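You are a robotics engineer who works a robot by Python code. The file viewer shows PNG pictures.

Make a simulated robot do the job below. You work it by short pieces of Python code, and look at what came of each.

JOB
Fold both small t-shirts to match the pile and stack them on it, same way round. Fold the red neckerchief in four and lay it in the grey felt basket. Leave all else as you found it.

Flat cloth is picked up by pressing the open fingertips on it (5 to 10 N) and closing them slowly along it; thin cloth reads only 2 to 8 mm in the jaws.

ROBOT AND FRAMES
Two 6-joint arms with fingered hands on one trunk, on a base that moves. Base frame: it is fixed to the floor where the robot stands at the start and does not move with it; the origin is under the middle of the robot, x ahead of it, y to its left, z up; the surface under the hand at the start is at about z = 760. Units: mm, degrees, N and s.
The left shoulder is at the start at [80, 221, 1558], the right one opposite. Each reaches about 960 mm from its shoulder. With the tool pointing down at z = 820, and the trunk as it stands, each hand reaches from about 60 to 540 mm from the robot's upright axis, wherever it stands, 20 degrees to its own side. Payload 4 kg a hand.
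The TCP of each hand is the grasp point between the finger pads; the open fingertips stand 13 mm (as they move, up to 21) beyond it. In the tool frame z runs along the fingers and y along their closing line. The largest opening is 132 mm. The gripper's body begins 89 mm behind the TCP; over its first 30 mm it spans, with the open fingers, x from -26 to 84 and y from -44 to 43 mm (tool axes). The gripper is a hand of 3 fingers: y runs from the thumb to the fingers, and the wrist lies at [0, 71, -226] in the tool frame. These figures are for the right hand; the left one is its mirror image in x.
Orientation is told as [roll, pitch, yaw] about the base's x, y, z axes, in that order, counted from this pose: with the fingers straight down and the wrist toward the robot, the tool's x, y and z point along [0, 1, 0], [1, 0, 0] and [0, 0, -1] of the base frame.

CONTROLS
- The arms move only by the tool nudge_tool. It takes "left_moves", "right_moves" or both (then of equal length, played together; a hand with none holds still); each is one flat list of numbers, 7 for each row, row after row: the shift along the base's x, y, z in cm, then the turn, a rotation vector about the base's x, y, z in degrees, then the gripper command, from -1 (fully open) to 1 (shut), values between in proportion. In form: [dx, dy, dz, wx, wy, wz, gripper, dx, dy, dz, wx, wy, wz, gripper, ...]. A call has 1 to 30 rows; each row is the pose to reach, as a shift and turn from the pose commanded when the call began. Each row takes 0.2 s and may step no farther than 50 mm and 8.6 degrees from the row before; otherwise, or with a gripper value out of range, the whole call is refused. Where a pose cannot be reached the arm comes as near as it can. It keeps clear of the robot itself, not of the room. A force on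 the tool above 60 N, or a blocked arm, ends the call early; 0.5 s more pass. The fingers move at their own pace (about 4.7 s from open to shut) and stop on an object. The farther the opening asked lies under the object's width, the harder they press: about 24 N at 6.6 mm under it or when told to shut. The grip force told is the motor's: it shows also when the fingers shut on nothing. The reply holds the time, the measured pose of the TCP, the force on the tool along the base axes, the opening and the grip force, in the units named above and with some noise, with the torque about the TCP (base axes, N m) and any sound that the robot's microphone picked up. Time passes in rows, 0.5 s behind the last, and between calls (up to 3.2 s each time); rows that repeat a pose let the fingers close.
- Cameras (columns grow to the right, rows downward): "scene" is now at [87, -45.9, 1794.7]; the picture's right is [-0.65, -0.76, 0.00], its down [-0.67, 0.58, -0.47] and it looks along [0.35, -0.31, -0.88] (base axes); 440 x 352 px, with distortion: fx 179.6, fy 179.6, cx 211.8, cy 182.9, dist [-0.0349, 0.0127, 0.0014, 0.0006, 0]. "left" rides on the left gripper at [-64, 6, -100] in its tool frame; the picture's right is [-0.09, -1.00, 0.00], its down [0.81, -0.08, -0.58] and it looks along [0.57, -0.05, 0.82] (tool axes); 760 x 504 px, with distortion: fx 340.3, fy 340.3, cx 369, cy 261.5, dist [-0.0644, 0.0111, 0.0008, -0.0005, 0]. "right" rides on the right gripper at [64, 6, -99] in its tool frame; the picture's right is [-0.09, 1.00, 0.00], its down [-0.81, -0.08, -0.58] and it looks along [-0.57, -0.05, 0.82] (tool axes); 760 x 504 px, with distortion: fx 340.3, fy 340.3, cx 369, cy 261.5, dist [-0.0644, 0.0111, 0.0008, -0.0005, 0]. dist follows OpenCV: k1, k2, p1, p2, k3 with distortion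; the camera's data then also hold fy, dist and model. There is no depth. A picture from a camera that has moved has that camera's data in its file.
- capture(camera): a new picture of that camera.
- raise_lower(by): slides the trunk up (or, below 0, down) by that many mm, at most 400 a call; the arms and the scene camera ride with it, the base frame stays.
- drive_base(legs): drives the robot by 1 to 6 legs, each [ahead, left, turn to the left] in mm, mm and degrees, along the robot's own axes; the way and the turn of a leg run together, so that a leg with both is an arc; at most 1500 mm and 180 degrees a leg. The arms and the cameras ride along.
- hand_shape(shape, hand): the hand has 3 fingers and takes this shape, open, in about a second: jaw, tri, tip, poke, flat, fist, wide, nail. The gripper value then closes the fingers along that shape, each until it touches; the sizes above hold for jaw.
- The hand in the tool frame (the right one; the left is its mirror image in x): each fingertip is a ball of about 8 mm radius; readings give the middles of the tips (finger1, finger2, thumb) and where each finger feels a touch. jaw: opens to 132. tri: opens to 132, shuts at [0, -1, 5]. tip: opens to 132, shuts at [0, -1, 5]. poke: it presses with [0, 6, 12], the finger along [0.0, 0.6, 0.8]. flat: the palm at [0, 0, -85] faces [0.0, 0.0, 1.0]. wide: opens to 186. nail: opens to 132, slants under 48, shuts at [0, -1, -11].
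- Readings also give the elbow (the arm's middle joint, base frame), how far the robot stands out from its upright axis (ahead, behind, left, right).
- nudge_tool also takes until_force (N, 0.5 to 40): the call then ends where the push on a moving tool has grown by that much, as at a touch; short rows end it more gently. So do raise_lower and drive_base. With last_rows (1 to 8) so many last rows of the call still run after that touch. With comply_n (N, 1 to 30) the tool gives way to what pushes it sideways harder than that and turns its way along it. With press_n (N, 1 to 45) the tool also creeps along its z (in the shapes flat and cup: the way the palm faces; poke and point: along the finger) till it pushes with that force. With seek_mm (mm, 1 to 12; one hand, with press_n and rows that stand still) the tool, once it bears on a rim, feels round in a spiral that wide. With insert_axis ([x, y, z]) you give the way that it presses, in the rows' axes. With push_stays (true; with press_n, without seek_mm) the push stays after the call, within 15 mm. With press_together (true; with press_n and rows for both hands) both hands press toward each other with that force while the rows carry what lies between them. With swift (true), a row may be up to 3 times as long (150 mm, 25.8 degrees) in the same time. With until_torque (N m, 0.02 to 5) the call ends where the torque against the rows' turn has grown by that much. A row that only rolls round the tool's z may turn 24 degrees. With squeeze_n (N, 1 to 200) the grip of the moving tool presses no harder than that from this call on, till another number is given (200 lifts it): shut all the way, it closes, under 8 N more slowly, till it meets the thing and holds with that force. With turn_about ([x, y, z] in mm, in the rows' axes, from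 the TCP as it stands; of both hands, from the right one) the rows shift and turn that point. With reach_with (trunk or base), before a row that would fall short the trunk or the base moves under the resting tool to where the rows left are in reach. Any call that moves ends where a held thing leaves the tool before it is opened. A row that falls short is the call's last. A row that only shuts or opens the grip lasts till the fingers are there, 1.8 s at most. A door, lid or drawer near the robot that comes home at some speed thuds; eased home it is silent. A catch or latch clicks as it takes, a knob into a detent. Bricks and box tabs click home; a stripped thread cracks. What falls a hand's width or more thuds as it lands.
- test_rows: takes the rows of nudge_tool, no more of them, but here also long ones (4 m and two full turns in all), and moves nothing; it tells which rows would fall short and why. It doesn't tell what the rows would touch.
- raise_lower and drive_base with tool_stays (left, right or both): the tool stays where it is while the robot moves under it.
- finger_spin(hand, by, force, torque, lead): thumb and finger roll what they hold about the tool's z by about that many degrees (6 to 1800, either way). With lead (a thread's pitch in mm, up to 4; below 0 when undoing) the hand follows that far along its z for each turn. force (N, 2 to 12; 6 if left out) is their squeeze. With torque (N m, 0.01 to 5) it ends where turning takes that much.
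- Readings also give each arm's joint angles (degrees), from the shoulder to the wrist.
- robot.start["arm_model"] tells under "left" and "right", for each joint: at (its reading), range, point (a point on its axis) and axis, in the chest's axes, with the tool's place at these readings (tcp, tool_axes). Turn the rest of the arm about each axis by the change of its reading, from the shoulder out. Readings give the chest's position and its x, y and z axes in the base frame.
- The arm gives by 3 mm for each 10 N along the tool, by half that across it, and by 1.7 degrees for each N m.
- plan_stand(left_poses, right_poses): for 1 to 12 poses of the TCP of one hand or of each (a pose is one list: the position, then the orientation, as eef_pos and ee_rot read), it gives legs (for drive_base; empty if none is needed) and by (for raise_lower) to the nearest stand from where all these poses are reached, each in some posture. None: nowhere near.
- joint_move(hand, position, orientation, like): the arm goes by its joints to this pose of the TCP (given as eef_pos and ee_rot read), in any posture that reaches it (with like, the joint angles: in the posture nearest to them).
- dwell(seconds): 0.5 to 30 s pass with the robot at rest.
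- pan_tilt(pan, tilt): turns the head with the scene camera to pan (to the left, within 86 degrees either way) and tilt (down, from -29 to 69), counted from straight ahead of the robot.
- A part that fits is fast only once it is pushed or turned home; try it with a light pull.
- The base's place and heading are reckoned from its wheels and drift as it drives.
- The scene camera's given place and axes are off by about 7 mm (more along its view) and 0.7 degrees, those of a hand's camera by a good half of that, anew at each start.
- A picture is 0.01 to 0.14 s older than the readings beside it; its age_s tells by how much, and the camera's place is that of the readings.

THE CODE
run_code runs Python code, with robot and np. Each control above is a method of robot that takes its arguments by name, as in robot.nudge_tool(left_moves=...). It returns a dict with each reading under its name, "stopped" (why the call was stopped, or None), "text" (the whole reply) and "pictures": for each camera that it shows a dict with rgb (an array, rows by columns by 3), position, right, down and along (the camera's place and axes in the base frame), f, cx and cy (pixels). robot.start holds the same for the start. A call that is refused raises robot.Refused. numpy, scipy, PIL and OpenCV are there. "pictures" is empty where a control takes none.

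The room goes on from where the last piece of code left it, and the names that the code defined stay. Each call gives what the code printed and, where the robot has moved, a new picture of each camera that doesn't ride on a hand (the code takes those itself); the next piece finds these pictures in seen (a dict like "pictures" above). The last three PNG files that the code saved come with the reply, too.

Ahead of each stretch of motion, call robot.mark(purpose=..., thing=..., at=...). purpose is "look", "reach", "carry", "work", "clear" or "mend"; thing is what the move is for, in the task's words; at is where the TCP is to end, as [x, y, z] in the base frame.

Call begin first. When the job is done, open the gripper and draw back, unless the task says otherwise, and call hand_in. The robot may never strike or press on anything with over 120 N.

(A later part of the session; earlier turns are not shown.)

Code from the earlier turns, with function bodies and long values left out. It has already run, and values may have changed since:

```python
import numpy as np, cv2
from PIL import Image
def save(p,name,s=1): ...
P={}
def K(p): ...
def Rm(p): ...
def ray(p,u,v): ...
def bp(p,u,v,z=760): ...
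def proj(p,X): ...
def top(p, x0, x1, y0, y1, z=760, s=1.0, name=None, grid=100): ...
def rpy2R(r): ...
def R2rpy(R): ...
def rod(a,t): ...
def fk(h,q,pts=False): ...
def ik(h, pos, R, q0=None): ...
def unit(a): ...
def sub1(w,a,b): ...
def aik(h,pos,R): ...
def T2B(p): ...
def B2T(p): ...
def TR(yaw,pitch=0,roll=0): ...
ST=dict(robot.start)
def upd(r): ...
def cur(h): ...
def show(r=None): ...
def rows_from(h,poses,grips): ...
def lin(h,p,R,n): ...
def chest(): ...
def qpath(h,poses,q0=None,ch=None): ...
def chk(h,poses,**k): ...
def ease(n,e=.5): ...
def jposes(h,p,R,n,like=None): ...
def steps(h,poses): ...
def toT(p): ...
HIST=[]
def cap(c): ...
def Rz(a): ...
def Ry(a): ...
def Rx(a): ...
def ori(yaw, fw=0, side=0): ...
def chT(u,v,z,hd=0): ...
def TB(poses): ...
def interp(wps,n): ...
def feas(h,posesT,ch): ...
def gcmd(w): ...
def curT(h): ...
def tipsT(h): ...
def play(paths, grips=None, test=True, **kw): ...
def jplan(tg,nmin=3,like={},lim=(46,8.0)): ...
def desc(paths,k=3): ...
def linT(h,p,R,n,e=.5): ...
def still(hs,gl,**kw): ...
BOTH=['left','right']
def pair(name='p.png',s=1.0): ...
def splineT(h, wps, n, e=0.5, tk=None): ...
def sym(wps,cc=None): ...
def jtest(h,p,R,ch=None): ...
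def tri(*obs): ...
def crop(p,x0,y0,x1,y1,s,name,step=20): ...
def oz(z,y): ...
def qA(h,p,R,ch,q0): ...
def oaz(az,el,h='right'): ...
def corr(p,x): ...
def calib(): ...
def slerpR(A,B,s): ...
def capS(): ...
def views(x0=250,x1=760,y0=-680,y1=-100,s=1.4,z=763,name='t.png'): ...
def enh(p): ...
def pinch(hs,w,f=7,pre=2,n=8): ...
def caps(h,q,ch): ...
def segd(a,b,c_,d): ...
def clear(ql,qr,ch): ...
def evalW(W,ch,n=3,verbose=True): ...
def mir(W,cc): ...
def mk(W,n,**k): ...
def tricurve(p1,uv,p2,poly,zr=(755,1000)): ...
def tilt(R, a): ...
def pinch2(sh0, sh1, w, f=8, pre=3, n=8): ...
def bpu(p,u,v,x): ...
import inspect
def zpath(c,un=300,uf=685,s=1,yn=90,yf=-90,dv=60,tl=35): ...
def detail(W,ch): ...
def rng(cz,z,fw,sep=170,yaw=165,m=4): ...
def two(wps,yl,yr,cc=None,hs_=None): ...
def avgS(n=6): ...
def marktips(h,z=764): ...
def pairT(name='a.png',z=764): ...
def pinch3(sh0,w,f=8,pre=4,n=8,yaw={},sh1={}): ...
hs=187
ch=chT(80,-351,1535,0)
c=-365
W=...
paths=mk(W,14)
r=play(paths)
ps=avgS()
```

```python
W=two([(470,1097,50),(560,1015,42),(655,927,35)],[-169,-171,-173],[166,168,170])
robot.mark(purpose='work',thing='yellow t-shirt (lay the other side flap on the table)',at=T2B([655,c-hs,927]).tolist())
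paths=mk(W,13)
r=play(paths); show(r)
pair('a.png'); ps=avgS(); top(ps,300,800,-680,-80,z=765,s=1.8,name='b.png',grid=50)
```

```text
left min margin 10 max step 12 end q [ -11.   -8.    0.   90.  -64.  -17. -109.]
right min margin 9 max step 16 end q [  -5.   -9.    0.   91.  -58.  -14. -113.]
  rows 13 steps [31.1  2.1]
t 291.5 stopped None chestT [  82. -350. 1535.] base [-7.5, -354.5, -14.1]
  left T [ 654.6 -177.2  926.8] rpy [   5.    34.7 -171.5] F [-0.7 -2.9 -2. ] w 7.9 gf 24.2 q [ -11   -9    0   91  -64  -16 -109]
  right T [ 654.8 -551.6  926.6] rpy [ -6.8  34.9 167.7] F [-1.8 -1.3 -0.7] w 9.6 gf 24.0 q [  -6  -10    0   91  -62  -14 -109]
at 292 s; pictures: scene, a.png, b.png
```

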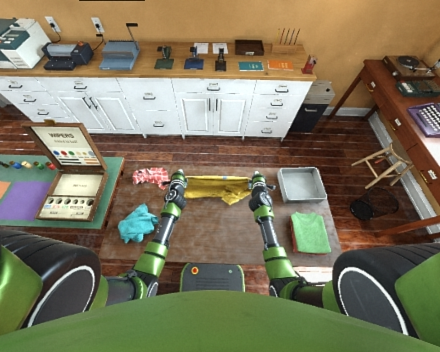

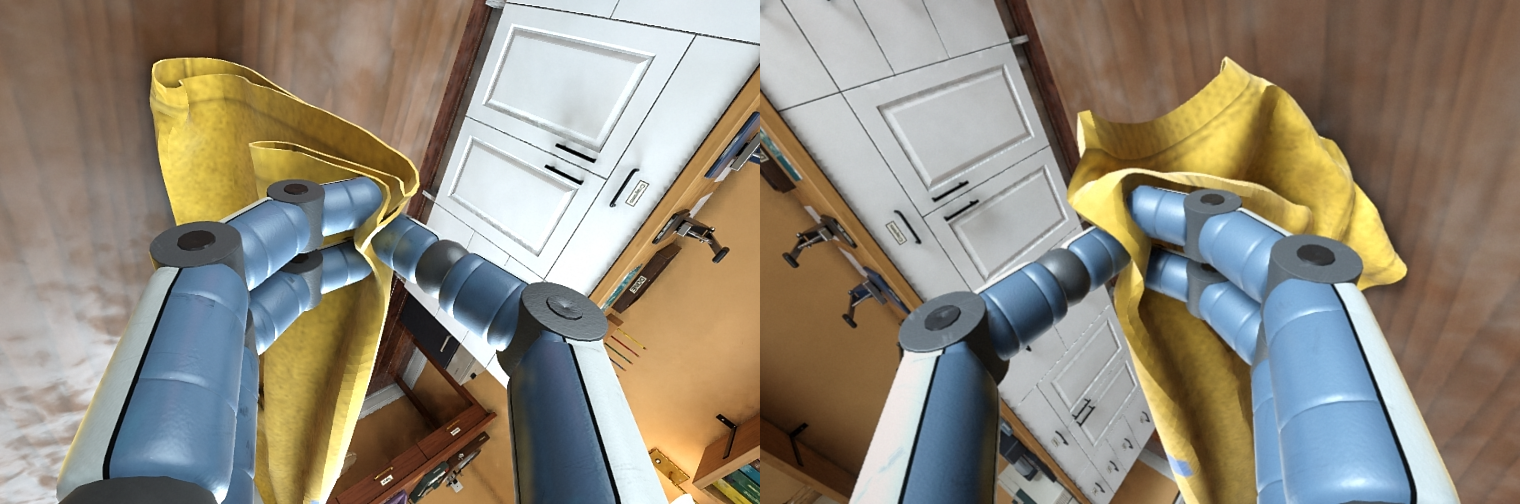

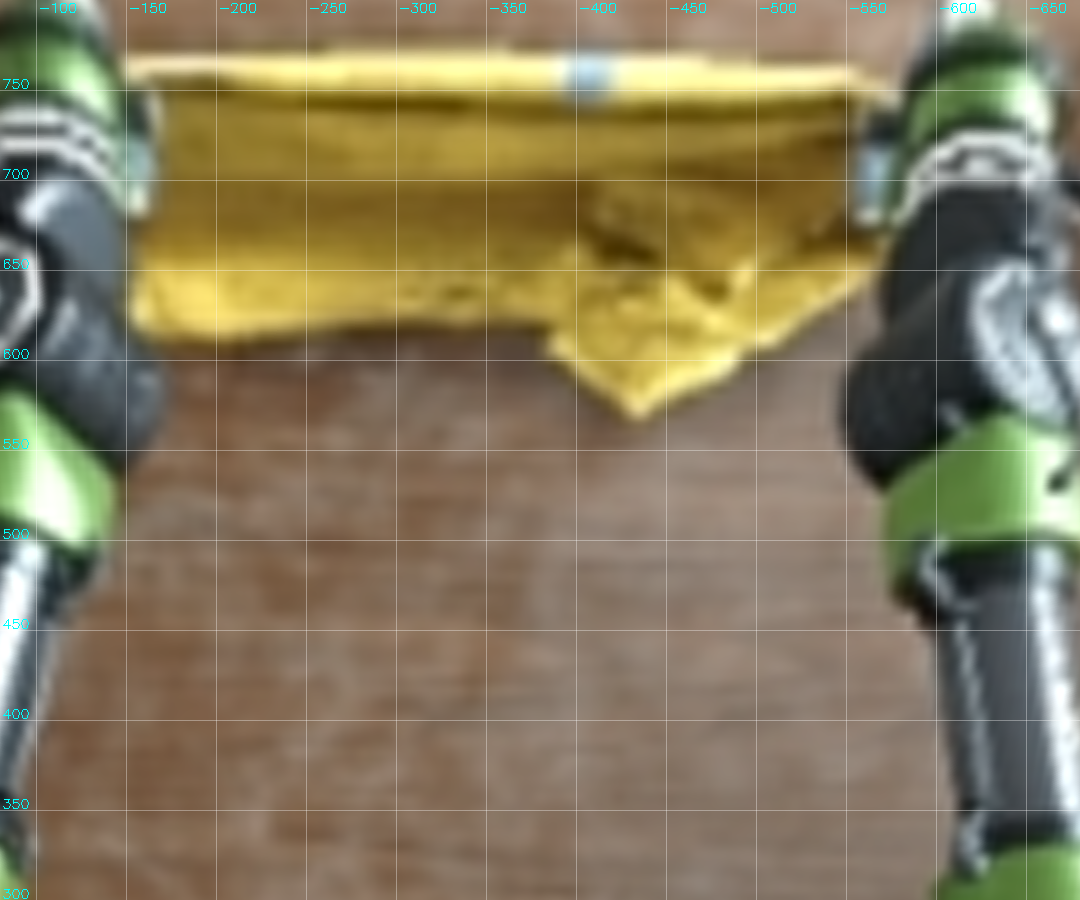

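```python
pl=cap('left'); pr=cap('right')
crop(pl,120,30,450,280,4,'a.png'); crop(pr,280,30,680,330,3.5,'b.png')
def bpv(p,x,y,v):
    o,d=p['position'],ray(p,x,y) if np.ndim(ray(p,x,y))==1 else ray(p,x,y)[1]
    o=np.array(o); t=(v-o[1])/d[1]; return (o+t*d).round()
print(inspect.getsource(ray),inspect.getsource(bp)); print(pl['position'],pr['position'])
for q in [(415,185),(380,140),(300,100),(240,68),(190,58),(155,65),(150,100),(255,143),(310,146)]: print(q,bpv(pl,*q,-152),bp(pl,*q,764).round())
```

```text
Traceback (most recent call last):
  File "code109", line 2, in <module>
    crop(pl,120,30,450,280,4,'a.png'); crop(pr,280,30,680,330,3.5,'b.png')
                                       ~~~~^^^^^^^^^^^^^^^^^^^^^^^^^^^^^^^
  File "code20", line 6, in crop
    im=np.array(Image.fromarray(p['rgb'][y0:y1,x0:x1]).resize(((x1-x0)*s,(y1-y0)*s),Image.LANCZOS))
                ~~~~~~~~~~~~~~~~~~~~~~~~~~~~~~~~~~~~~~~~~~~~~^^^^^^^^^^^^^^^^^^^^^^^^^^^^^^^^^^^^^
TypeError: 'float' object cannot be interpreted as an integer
at 292 s; pictures: a.png
```

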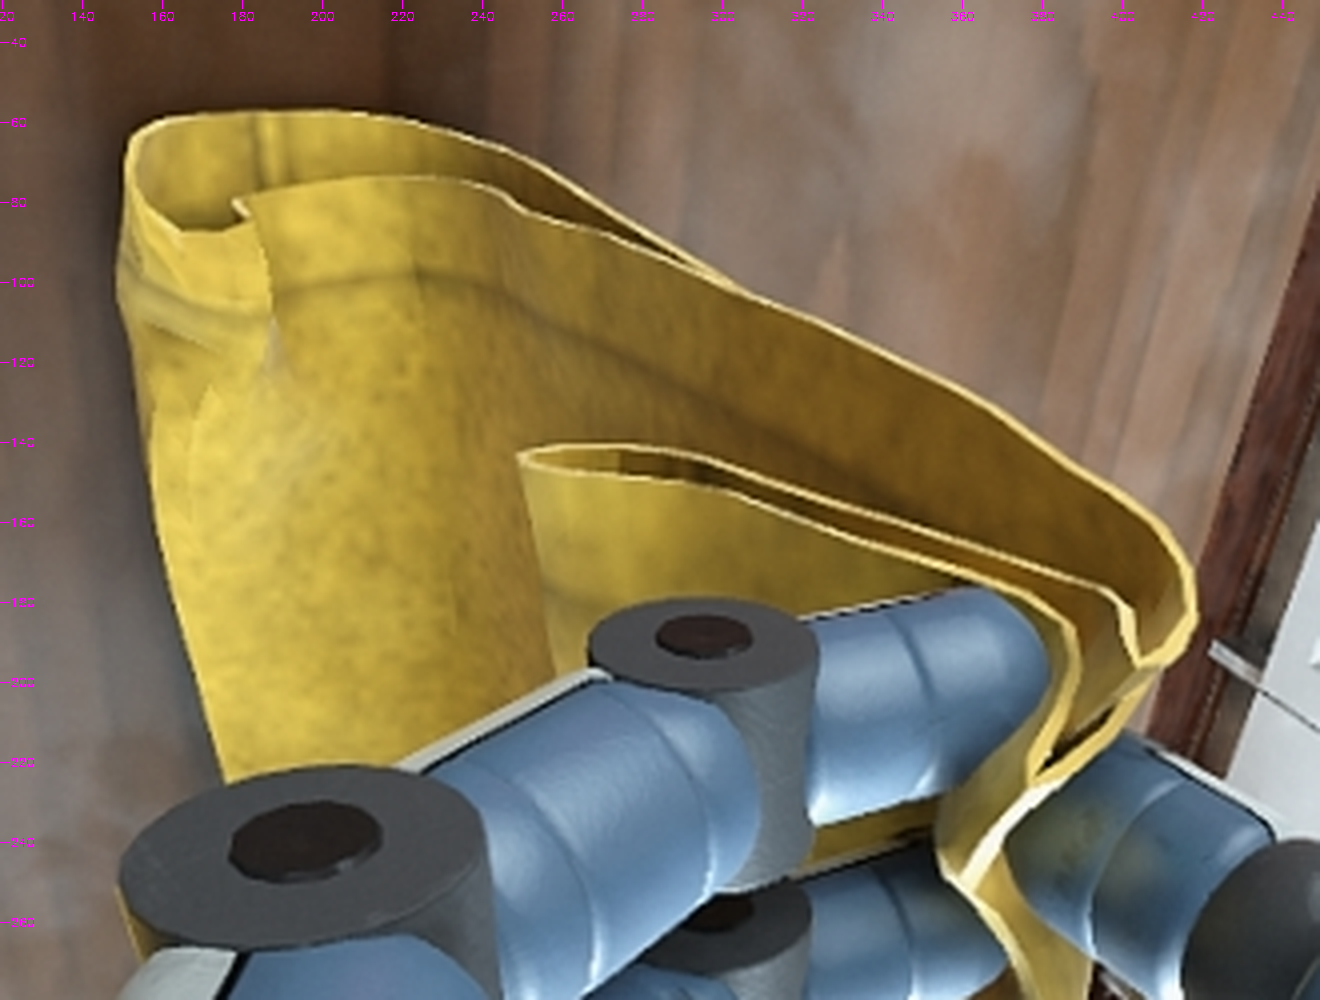

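```python
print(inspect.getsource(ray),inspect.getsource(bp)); print(pl['position'],pr['position'])
def bpv(p,x,y,v):
    o=np.array(p['position']); d=bp(p,x,y,o[2]-100)-o; t=(v-o[1])/d[1]; return (o+t*d).round()
for q in [(415,185),(380,140),(300,100),(240,68),(185,58),(153,65),(150,100),(175,220),(250,143),(310,146)]: print(q,bpv(pl,*q,-150),bp(pl,*q,764).round())
crop(pr,280,30,680,330,3,'b.png')
```

```text
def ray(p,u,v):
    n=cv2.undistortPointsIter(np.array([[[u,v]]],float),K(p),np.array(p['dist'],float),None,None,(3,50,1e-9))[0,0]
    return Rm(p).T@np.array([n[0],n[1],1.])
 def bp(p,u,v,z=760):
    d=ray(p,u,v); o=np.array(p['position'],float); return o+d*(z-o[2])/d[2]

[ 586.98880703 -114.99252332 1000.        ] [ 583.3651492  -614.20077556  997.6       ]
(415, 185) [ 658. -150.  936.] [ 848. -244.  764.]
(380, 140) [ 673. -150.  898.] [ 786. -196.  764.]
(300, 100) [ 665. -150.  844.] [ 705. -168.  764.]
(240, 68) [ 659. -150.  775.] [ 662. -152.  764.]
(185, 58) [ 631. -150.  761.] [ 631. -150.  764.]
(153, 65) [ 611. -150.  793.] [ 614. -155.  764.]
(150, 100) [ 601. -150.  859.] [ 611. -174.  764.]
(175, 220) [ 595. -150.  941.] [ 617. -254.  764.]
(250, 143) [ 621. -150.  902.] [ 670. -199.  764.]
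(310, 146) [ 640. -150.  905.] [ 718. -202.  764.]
at 292 s; pictures: b.png
```

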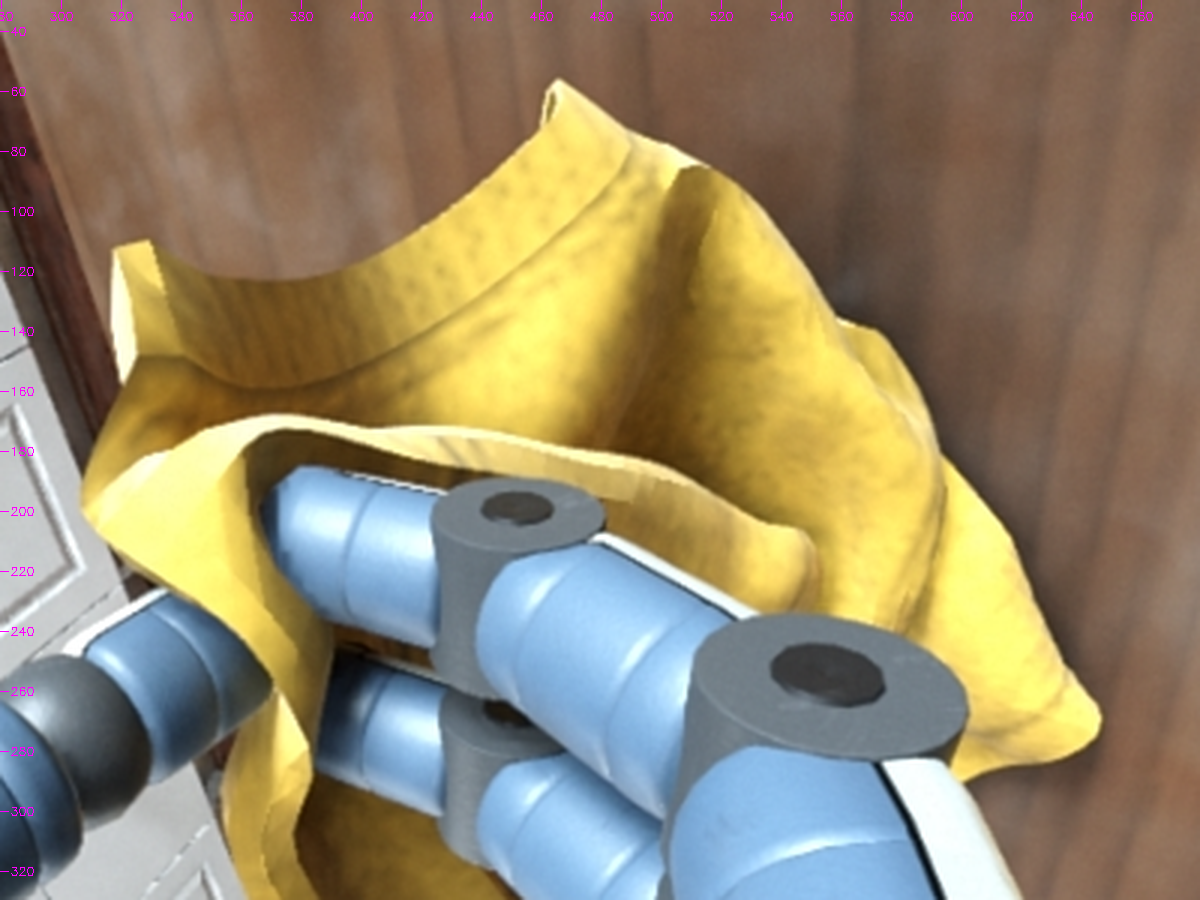

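```python
W=two([(628,888,38),(578,848,44),(532,815,47),(503,789,47)],-174,170)
robot.mark(purpose='work',thing='yellow t-shirt (lay the middle panel over both flaps)',at=T2B([503,c-hs,789]).tolist())
paths=mk(W,12)
r=play(paths); show(r)
pair('a.png'); ps=avgS(); top(ps,350,800,-680,-80,z=772,s=1.8,name='b.png',grid=50)
```

```text
left min margin 20 max step 16 end q [ -24.  -16.    0.   60. -143.  -49.  -21.]
right min margin 11 max step 19 end q [ -13.  -17.    0.   61. -153.  -46.  -11.]
  rows 12 steps [21.1  2. ]
t 295.5 stopped None chestT [  81. -350. 1535.] base [-7.5, -354.5, -14.1]
  left T [ 503.1 -178.2  789.3] rpy [   6.3   46.5 -171.2] F [-0.7 -2.2 -1.5] w 7.9 gf 23.8 q [ -24  -16    0   60 -142  -49  -21]
  right T [ 503.  -552.2  788.6] rpy [-10.4  45.7 166. ] F [-1.  -1.5 -0.6] w 9.2 gf 24.3 q [ -12  -18    0   61 -154  -46  -11]
at 296 s; pictures: scene, a.png, b.png
```

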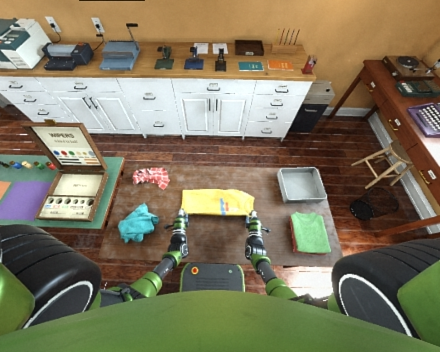

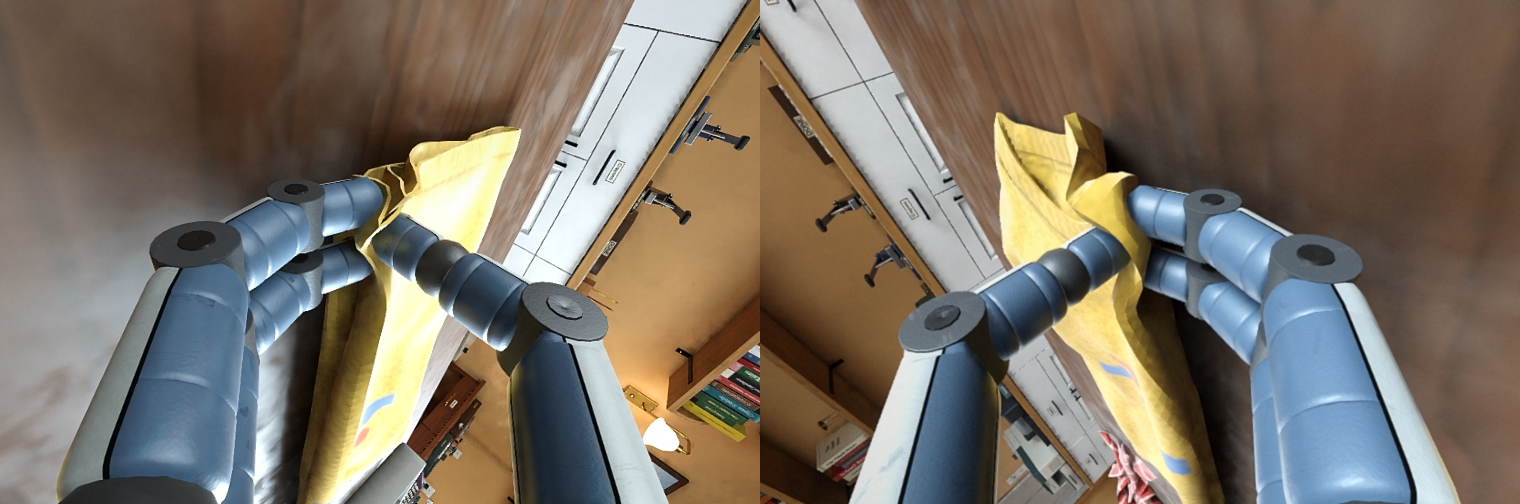

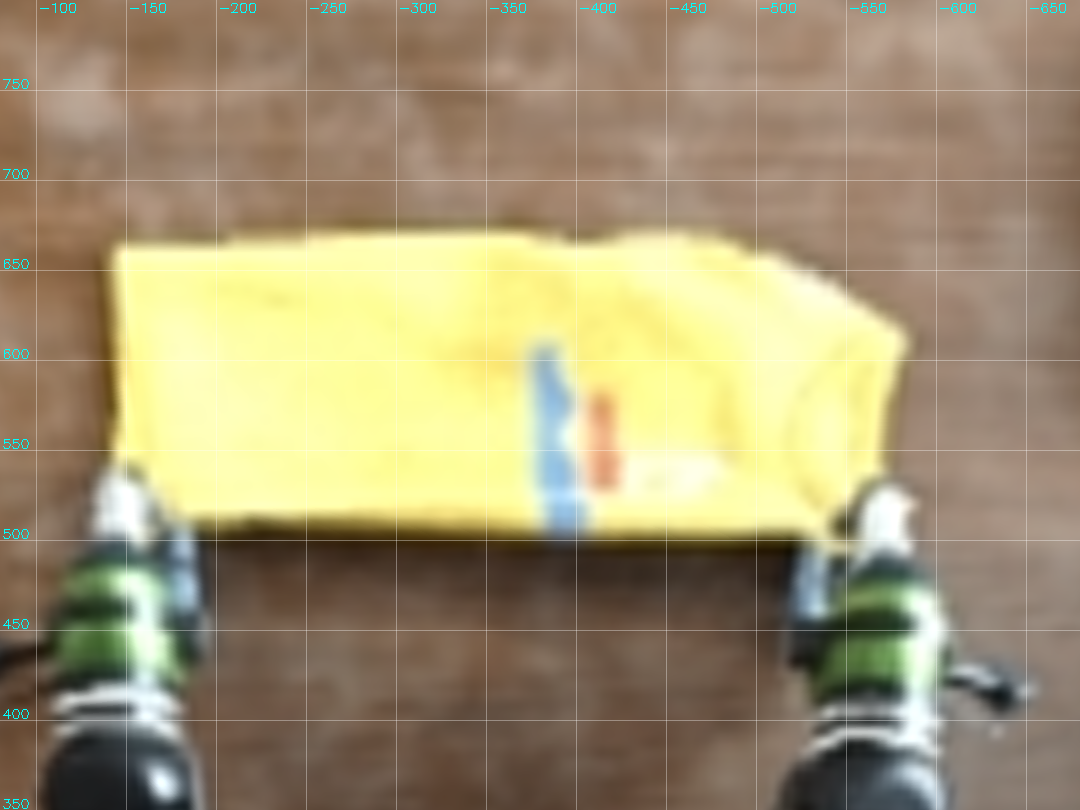

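```python
robot.mark(purpose='clear',thing='yellow t-shirt (let go of the folded strip)',at=T2B([455,c-hs,830]).tolist())
W=two([(500,793,47),(485,806,46),(455,835,42)],-174,170)
paths={h:TB([(np.array(p,float),ori(*o)) for p,o in [W[h][0],W[h][0],W[h][0],W[h][1],W[h][2]]]) for h in W}
r=play(paths,{h:[gcmd(18),gcmd(27),gcmd(34),gcmd(40),gcmd(44)] for h in BOTH}); show(r)
ps=avgS(); top(ps,350,800,-680,-80,z=772,s=1.8,name='b.png',grid=50); pair('a.png')
```

```text
t 297.9 stopped None chestT [  82. -350. 1535.] base [-7.4, -354.5, -14.1]
  left T [ 454.9 -178.6  835.3] rpy [   5.2   41.6 -172.3] F [-0.8 -0.8 -2.1] w 43.9 gf 0.0 q [ -32  -29    0   83 -122  -43  -40]
  right T [ 455.8 -551.9  834.9] rpy [ -9.   41.6 166.5] F [-1.5 -3.2 -0.4] w 43.9 gf 0.1 q [ -19  -30    0   83 -135  -37  -28]
at 298 s; pictures: scene, b.png, a.png
```

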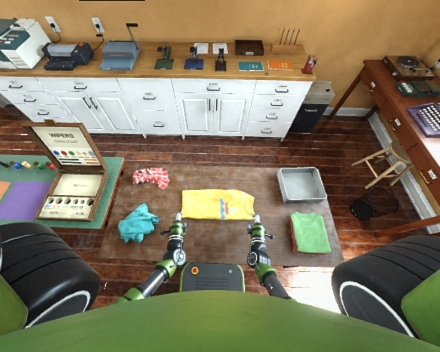

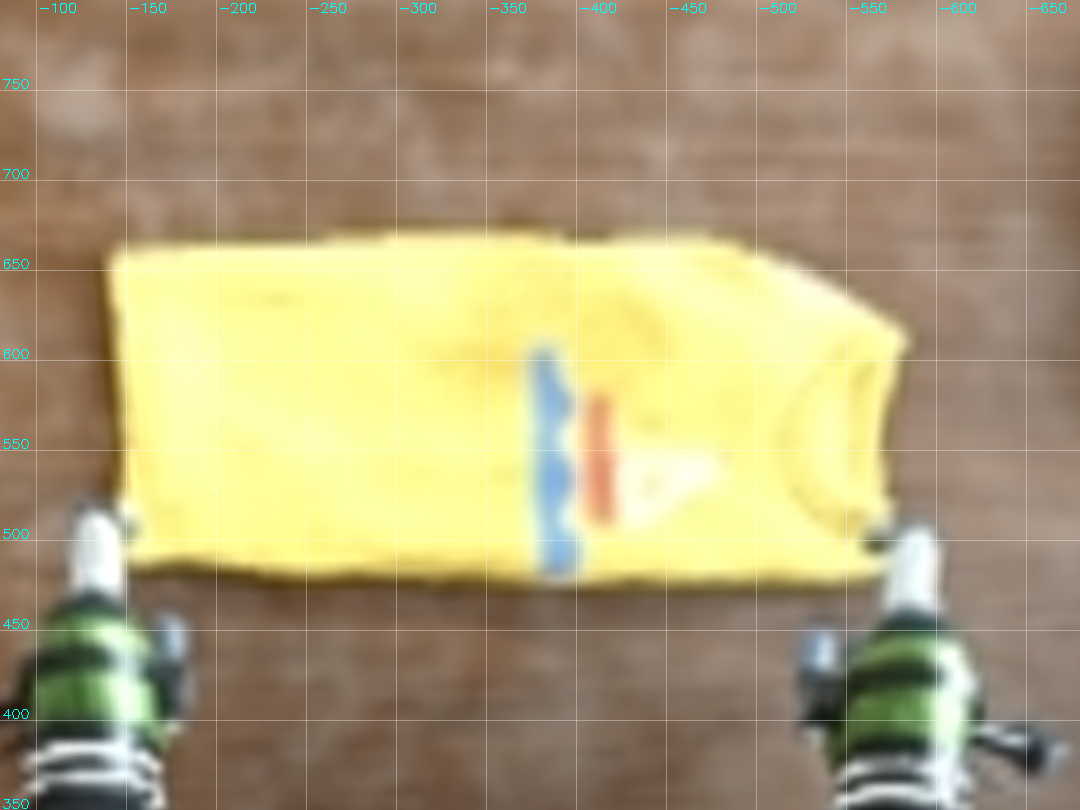

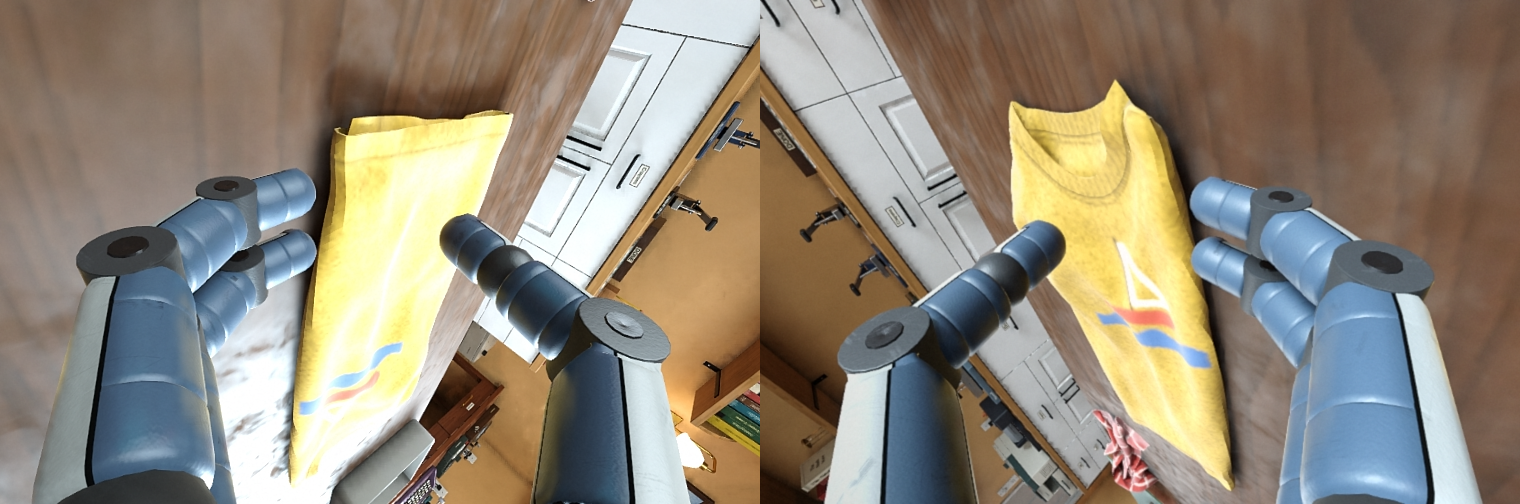

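```python
sc=[(t,p) for c_,t,p in HIST if c_=='scene']
print([round(t) for t,p in sc][:12])
p0=toT(robot.start['pictures']['scene']); save(p0,'s.png',3)
a=top(p0,-700,1200,-1900,500,z=0,s=.5,grid=200); Image.fromarray(a).save('b.png')
for bu in [0,30,60]:
  for bv in [-620,-700]:
    for cz in [1450,1535]:
        W={'right':[([530,-866,1060],(170,30,0)),([450,-866,950],(170,40,0)),([380,-866,870],(172,45,0)),([315,-866,825],(174,45,0)),([270,-866,870],(174,42,0))]}
        print(bu,bv,cz,evalW(W,chT(bu,bv,cz,0)))
```

```text
[7, 9, 17, 30, 34, 34, 38, 41, 49, 49, 57, 60]
0 -620 1450 ({'right': -50}, None)
0 -620 1535 ({'right': -19}, None)
0 -700 1450 ({'right': 5}, None)
0 -700 1535 ({'right': 4}, None)
30 -620 1450 ({'right': -50}, None)
30 -620 1535 ({'right': -50}, None)
30 -700 1450 ({'right': -18}, None)
30 -700 1535 ({'right': -18}, None)
60 -620 1450 ({'right': -59}, None)
60 -620 1535 ({'right': -59}, None)
60 -700 1450 ({'right': -33}, None)
60 -700 1535 ({'right': -33}, None)
at 298 s; pictures: s.png, b.png
```

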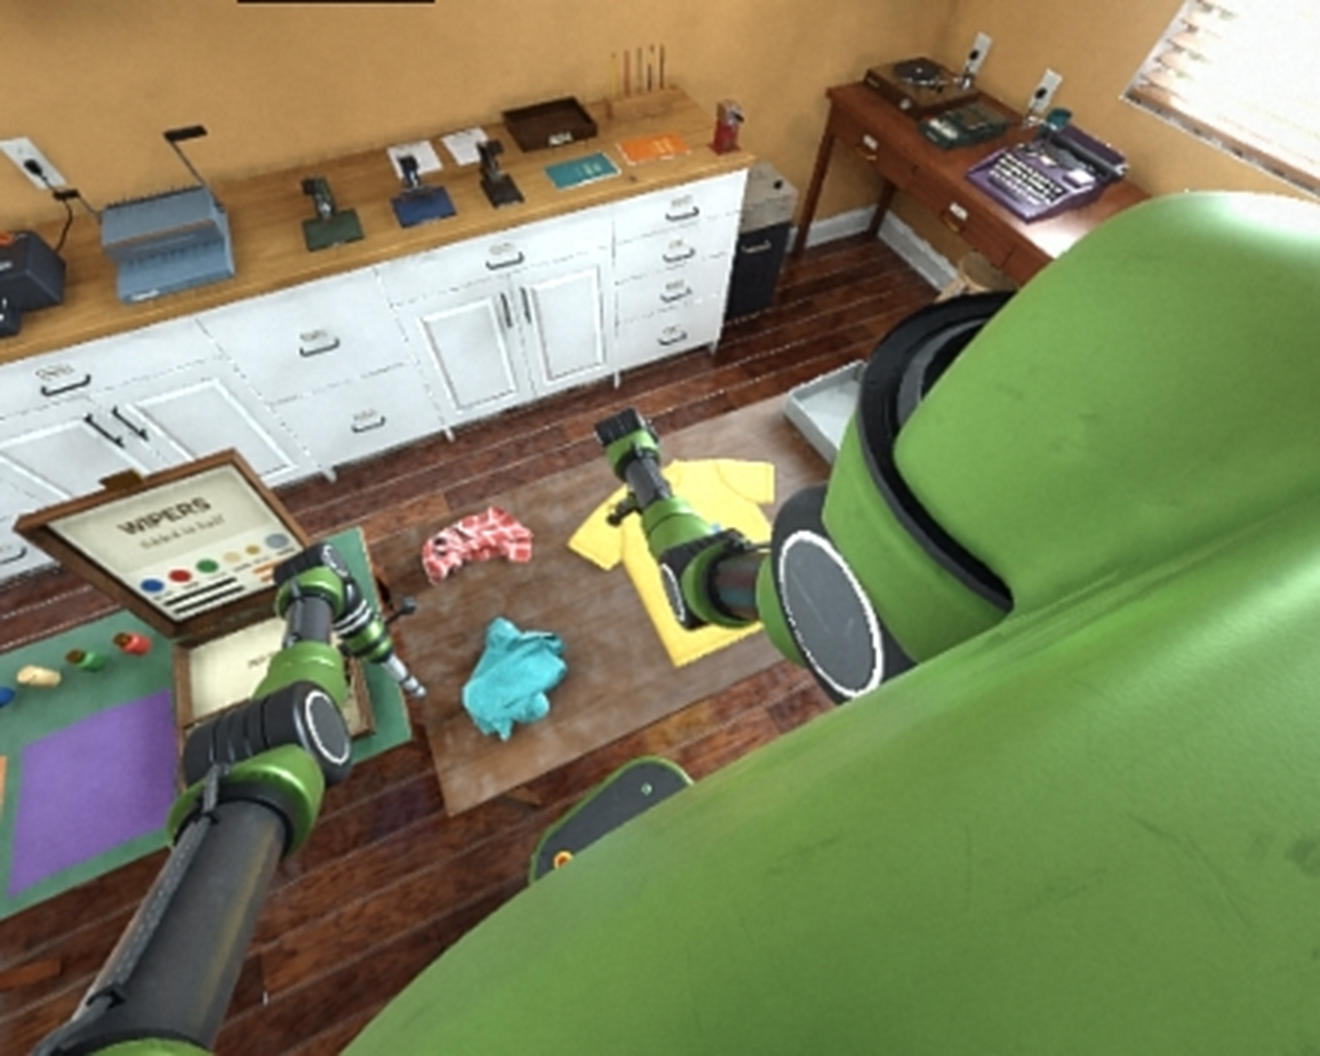

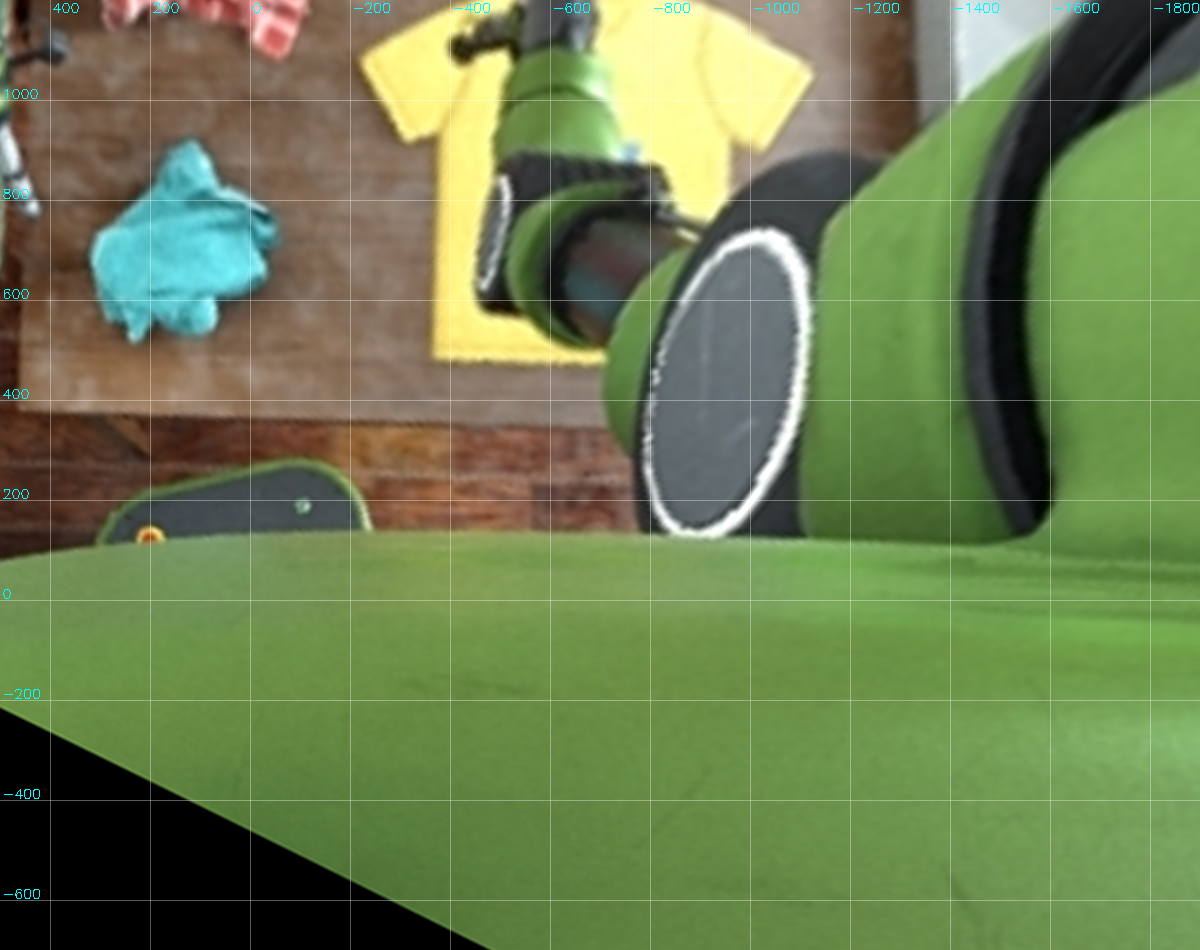

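```python
W={'right':[([490,-500,880],(150,25,0)),([550,-400,870],(112,6,0)),([574,-358,820],(92,0,0))],
   'left':[([435,-160,870],(-168,34,0)),([415,-120,900],(-160,25,0)),([400,-100,915],(-155,20,0))]}
print(evalW(W,chest()))
robot.mark(purpose='reach',thing='yellow t-shirt (middle of the strip)',at=T2B([574,-358,778]).tolist())
paths=mk(W,14)
r=play(paths,{'right':gcmd(46)}); show(r)
pr=marktips('right',768); Image.fromarray(pr).save('a.png'); top(P['right'],430,720,-620,-100,z=770,s=2.2,name='b.png',grid=50)
```

```text
({'right': 22, 'left': 25}, 147)
right min margin 22 max step 17 end q [-34.  26.   0.  40. -33. -91. -51.]
left min margin 25 max step 9 end q [  -1.  -41.    0.  116.  -43.  -25. -119.]
  rows 15 steps [21.9  7.8]
t 301.4 stopped None chestT [  82. -349. 1535.] base [-7.5, -354.5, -14.1]
  left T [400.  -99.1 914.6] rpy [   8.7   18.2 -153.2] F [-0.2 -0.9 -1.3] w 43.9 gf 0.1 q [  -2  -41    0  117  -45  -25 -117]
  right T [ 573.6 -357.6  819.4] rpy [ 0.2  0.  91.9] F [-0.1 -0.2  0.5] w 45.5 gf 0.0 q [-34  26   0  42 -33 -91 -51]
at 301 s; pictures: scene, a.png, b.png
```

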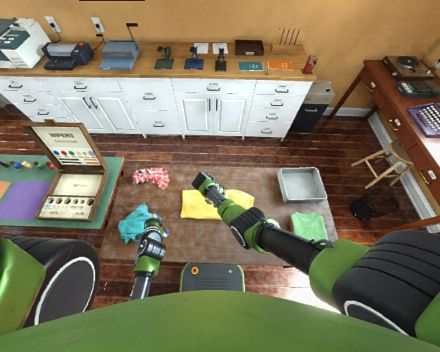

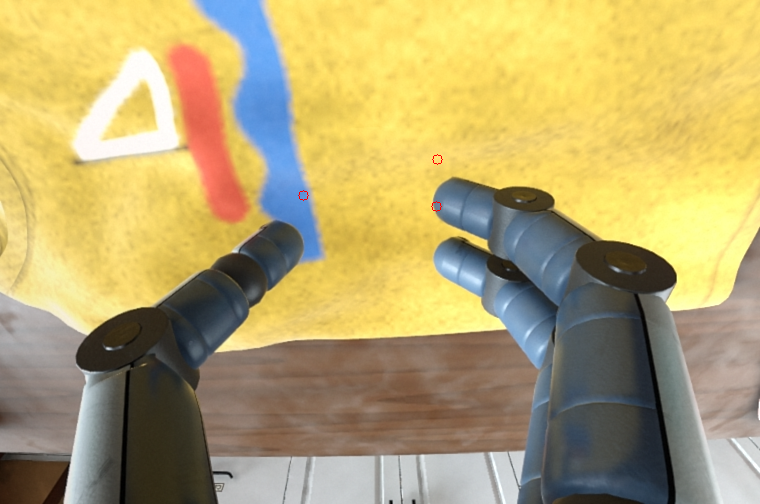

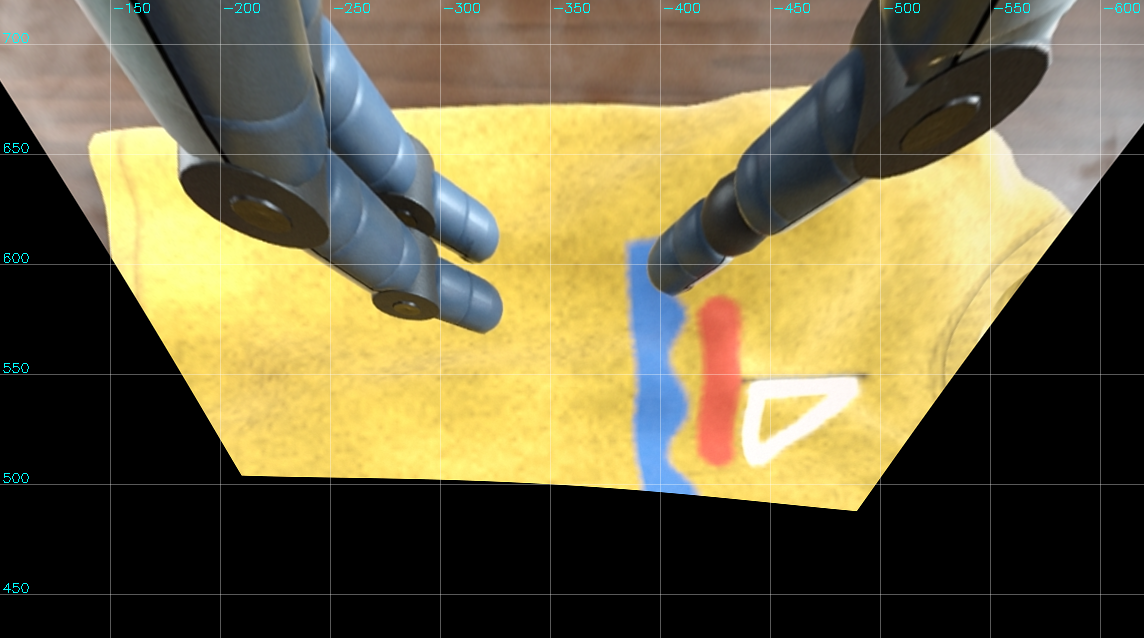

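```python
print(jtest('right',[574,-361,770],ori(91)))
r=play({'right':linT('right',[574,-361,790],ori(91),3)},{'right':gcmd(46)})
pinch3({'right':[0,0,0]},46,pre=5)
save(cap('right'),'a.png',1.5); ps=avgS(); top(ps,350,800,-680,-80,z=772,s=1.8,name='b.png',grid=50)
```

```text
[]
t 303.8 stopped None chestT [  82. -348. 1535.] base [-7.5, -354.5, -14.1]
  left T [400.1 -99.1 914.3] rpy [   8.7   18.2 -153.2] F [-0.4 -1.5 -1.2] w 43.9 gf 0.0 q [  -2  -41    0  117  -46  -25 -117]
  right T [ 573.1 -361.2  783.7] rpy [-0.2  0.  91.1] F [-0.2 -0.1  0.4] w 45.5 gf 0.0 q [-34  37   0  13 -34 -77 -41]
right [[11.7, 31.2, 5.0], [-11.7, 31.2, 4.6], [0.3, -32.3, 4.4]]
at 304 s; pictures: scene, a.png, b.png
```

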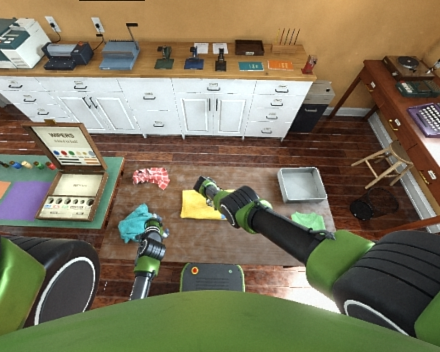

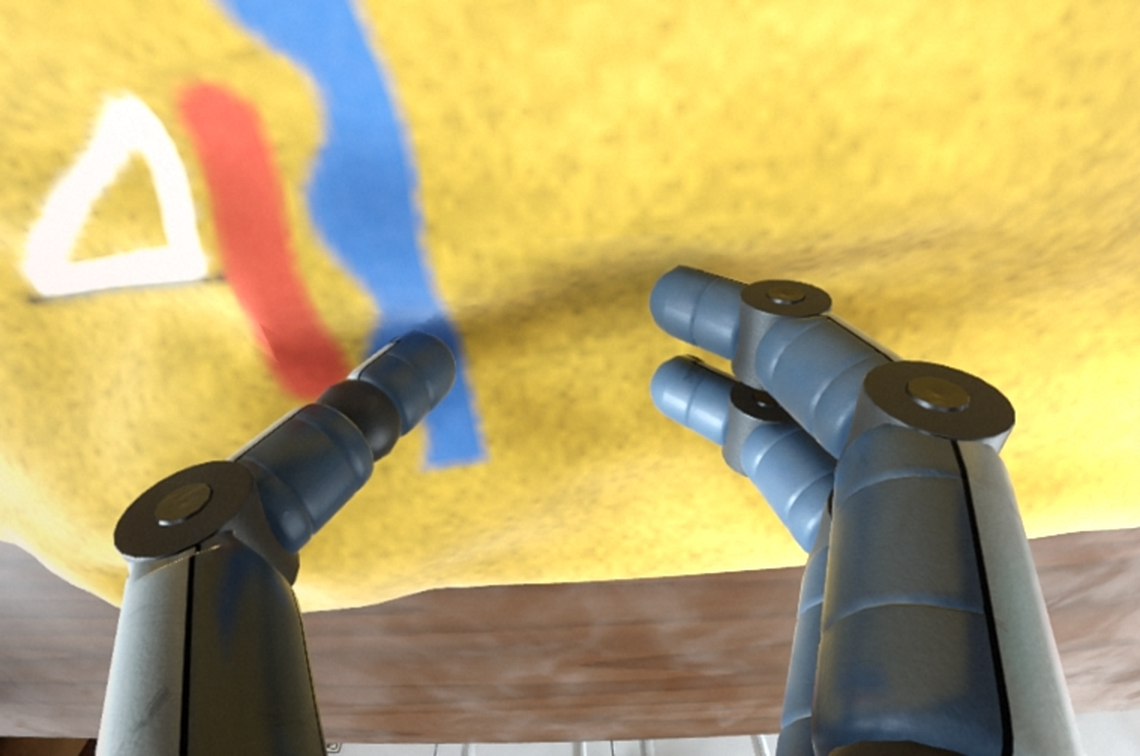

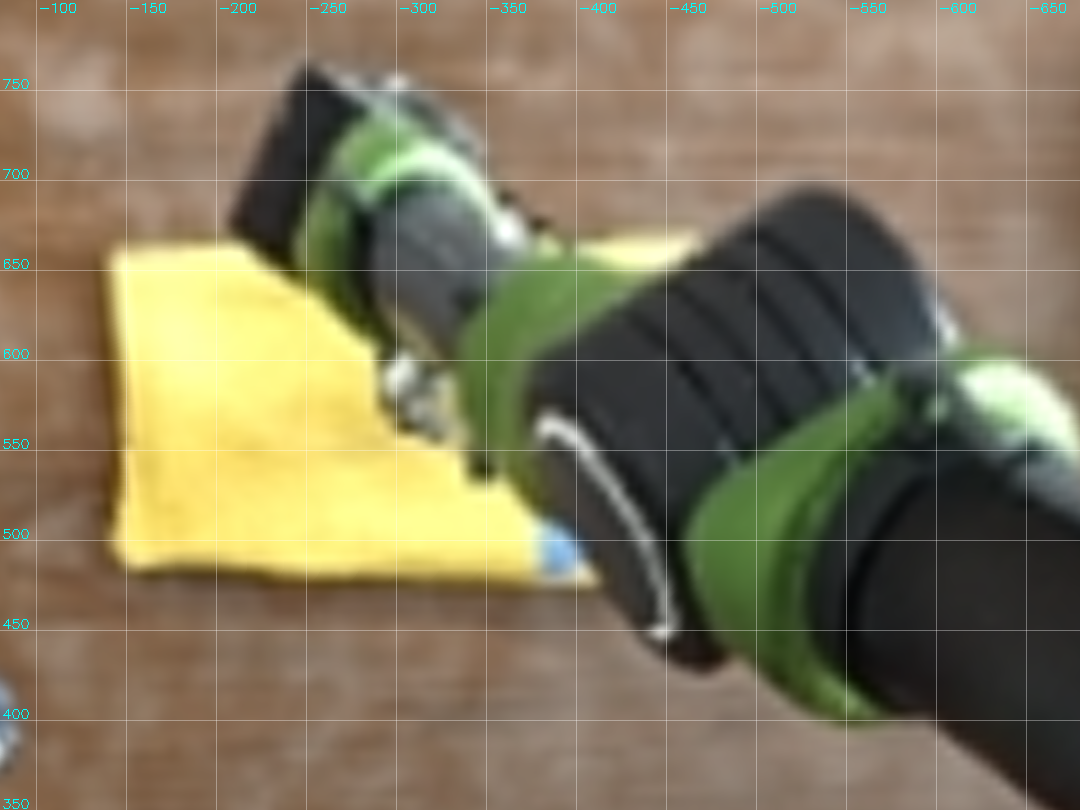

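```python
r=upd(robot.raise_lower(by=-45,tool_stays='right')); show(r)
pinch3({'right':[0,0,0]},46,pre=4)
save(cap('right'),'a.png',1.5); ps=avgS(); top(ps,350,800,-680,-80,z=772,s=1.8,name='b.png',grid=50)
```

```text
t 306.2 stopped None chestT [  82. -348. 1528.] base [-7.5, -354.5, -14.1]
  left T [400.4 -99.2 907.7] rpy [   8.7   18.2 -153.2] F [-0.5 -0.4 -0.7] w 43.9 gf 0.1 q [  -2  -41    0  116  -45  -25 -117]
  right T [ 573.9 -361.2  782.8] rpy [-0.1  0.  91. ] F [ 0.1 -0.1 -0.1] w 45.5 gf 0.0 q [-34  33   0  22 -33 -82 -44]
t 307.2 stopped None chestT [  82. -349. 1528.] base [-7.5, -354.5, -14.1]
  left T [400.  -99.2 907.9] rpy [   8.7   18.2 -153.2] F [-0.8 -0.7 -0.6] w 43.9 gf 0.1 q [  -2  -41    0  117  -45  -25 -117]
  right T [ 573.7 -361.2  777.7] rpy [-0.2 -0.1 91.1] F [-0.2 -0.5  0.7] w 45.5 gf 0.1 q [-34  38   0  12 -34 -77 -41]
right [[11.7, 31.2, 5.0], [-11.7, 31.2, 4.6], [0.3, -32.3, 4.4]]
at 307 s; pictures: scene, a.png, b.png
```

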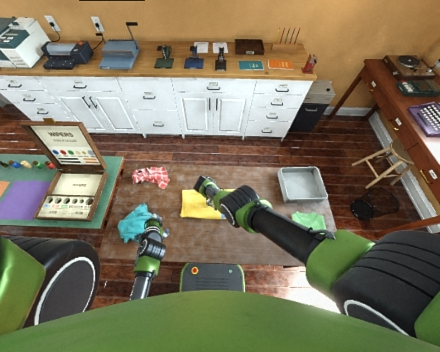

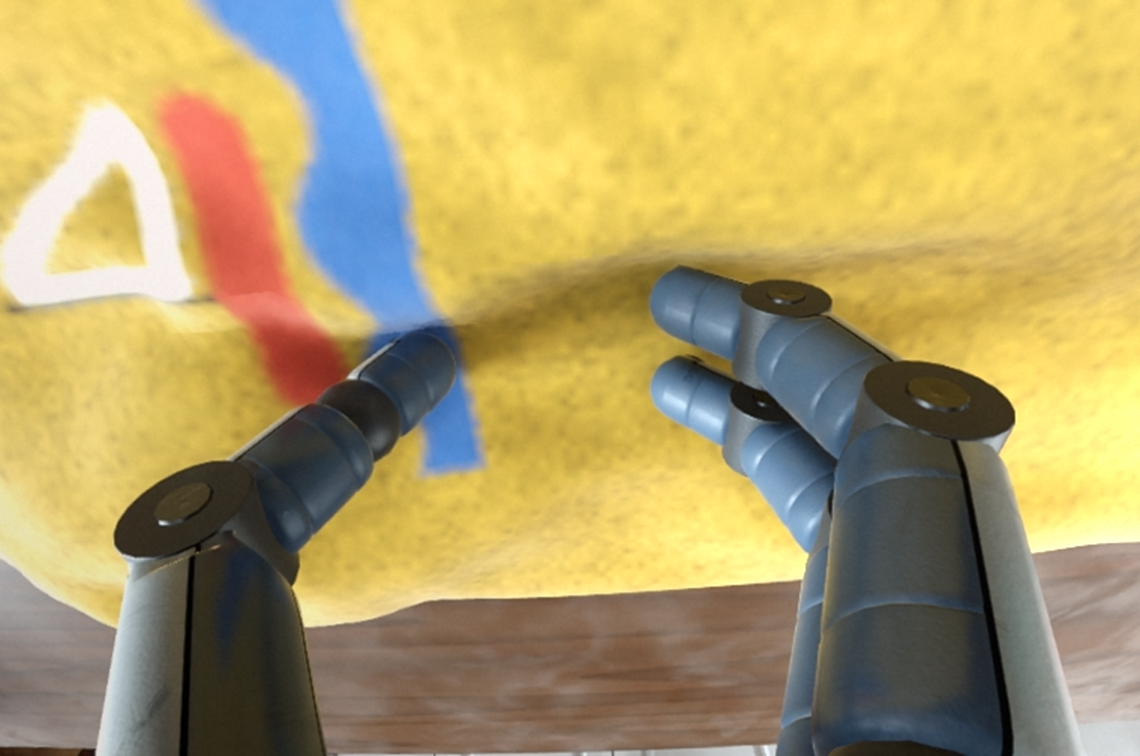

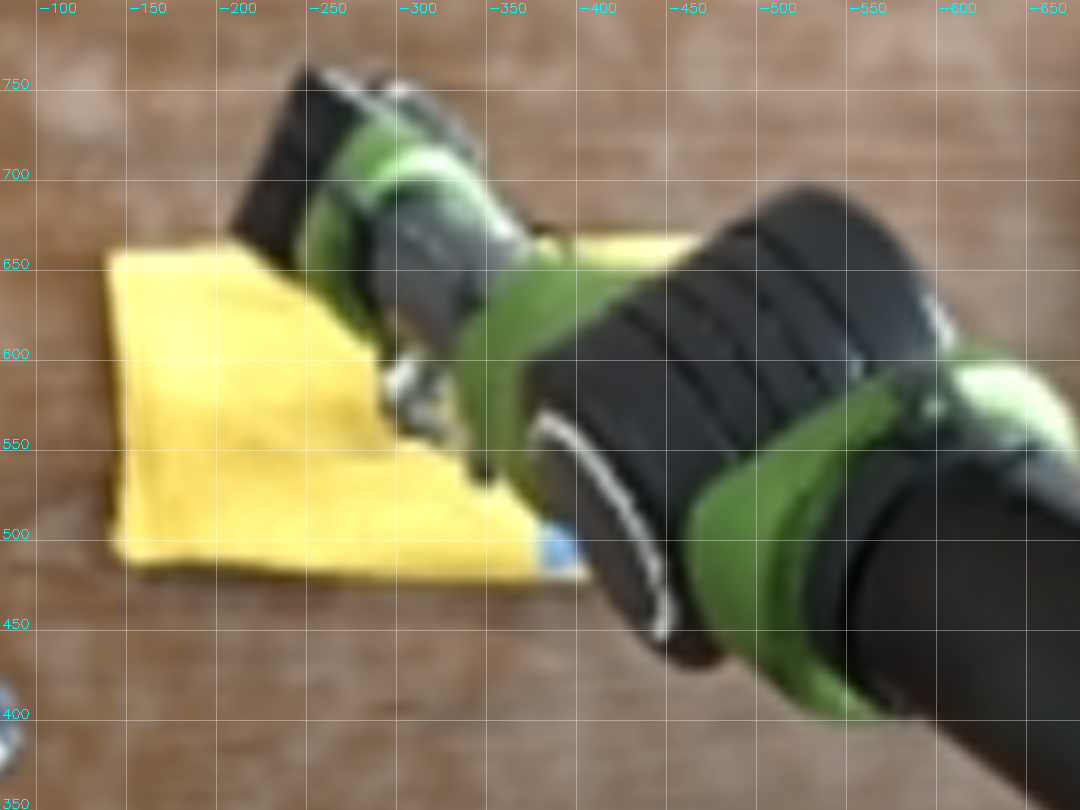

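```python
r=upd(robot.raise_lower(by=-45,tool_stays='right')); show(r); print(r['text'][:300])
if ST['chest position'][2]>1505:
    r=upd(robot.raise_lower(by=-35,tool_stays='right')); show(r); print(r['text'][:300])
print(jtest('right',[574,-361,766],ori(91)))
```

```text
t 310.4 stopped None chestT [  82. -349. 1485.] base [-7.5, -354.5, -14.1]
  left T [400.1 -99.1 862.8] rpy [   8.8   18.2 -153.1] F [-0.5 -0.1 -0.8] w 43.9 gf 0.0 q [  -2  -41    0  116  -45  -25 -117]
  right T [ 574.1 -361.3  777.1] rpy [-0.1  0.  91. ] F [0.3 0.1 0.6] w 45.9 gf 0.1 q [-34  24   0  45 -33 -93 -52]
time_s: 310.4
left_eef_pos: [362.5, -196.1, 862.8]
left_ee_rot: [8.8, 18.2, -167.6]
left_contact_force: [-0.5, 0.0, -0.8]
left_wrist_torque: [-0.03, -0.13, 0.01]
left_width: 43.9
left_finger_force: 0.0
left_shape: jaw
left_fingertips: [[-11.8, 30.1, 4.9], [12.3, 30.4, 4.5], [0.2, -32.0, 4.0]]
left_j
[([-34, 27, 0, 39, -33, -90, -50], 25), ([-34, 27, 0, 39, 147, 90, 130], 17)]
at 310 s; pictures: scene
```

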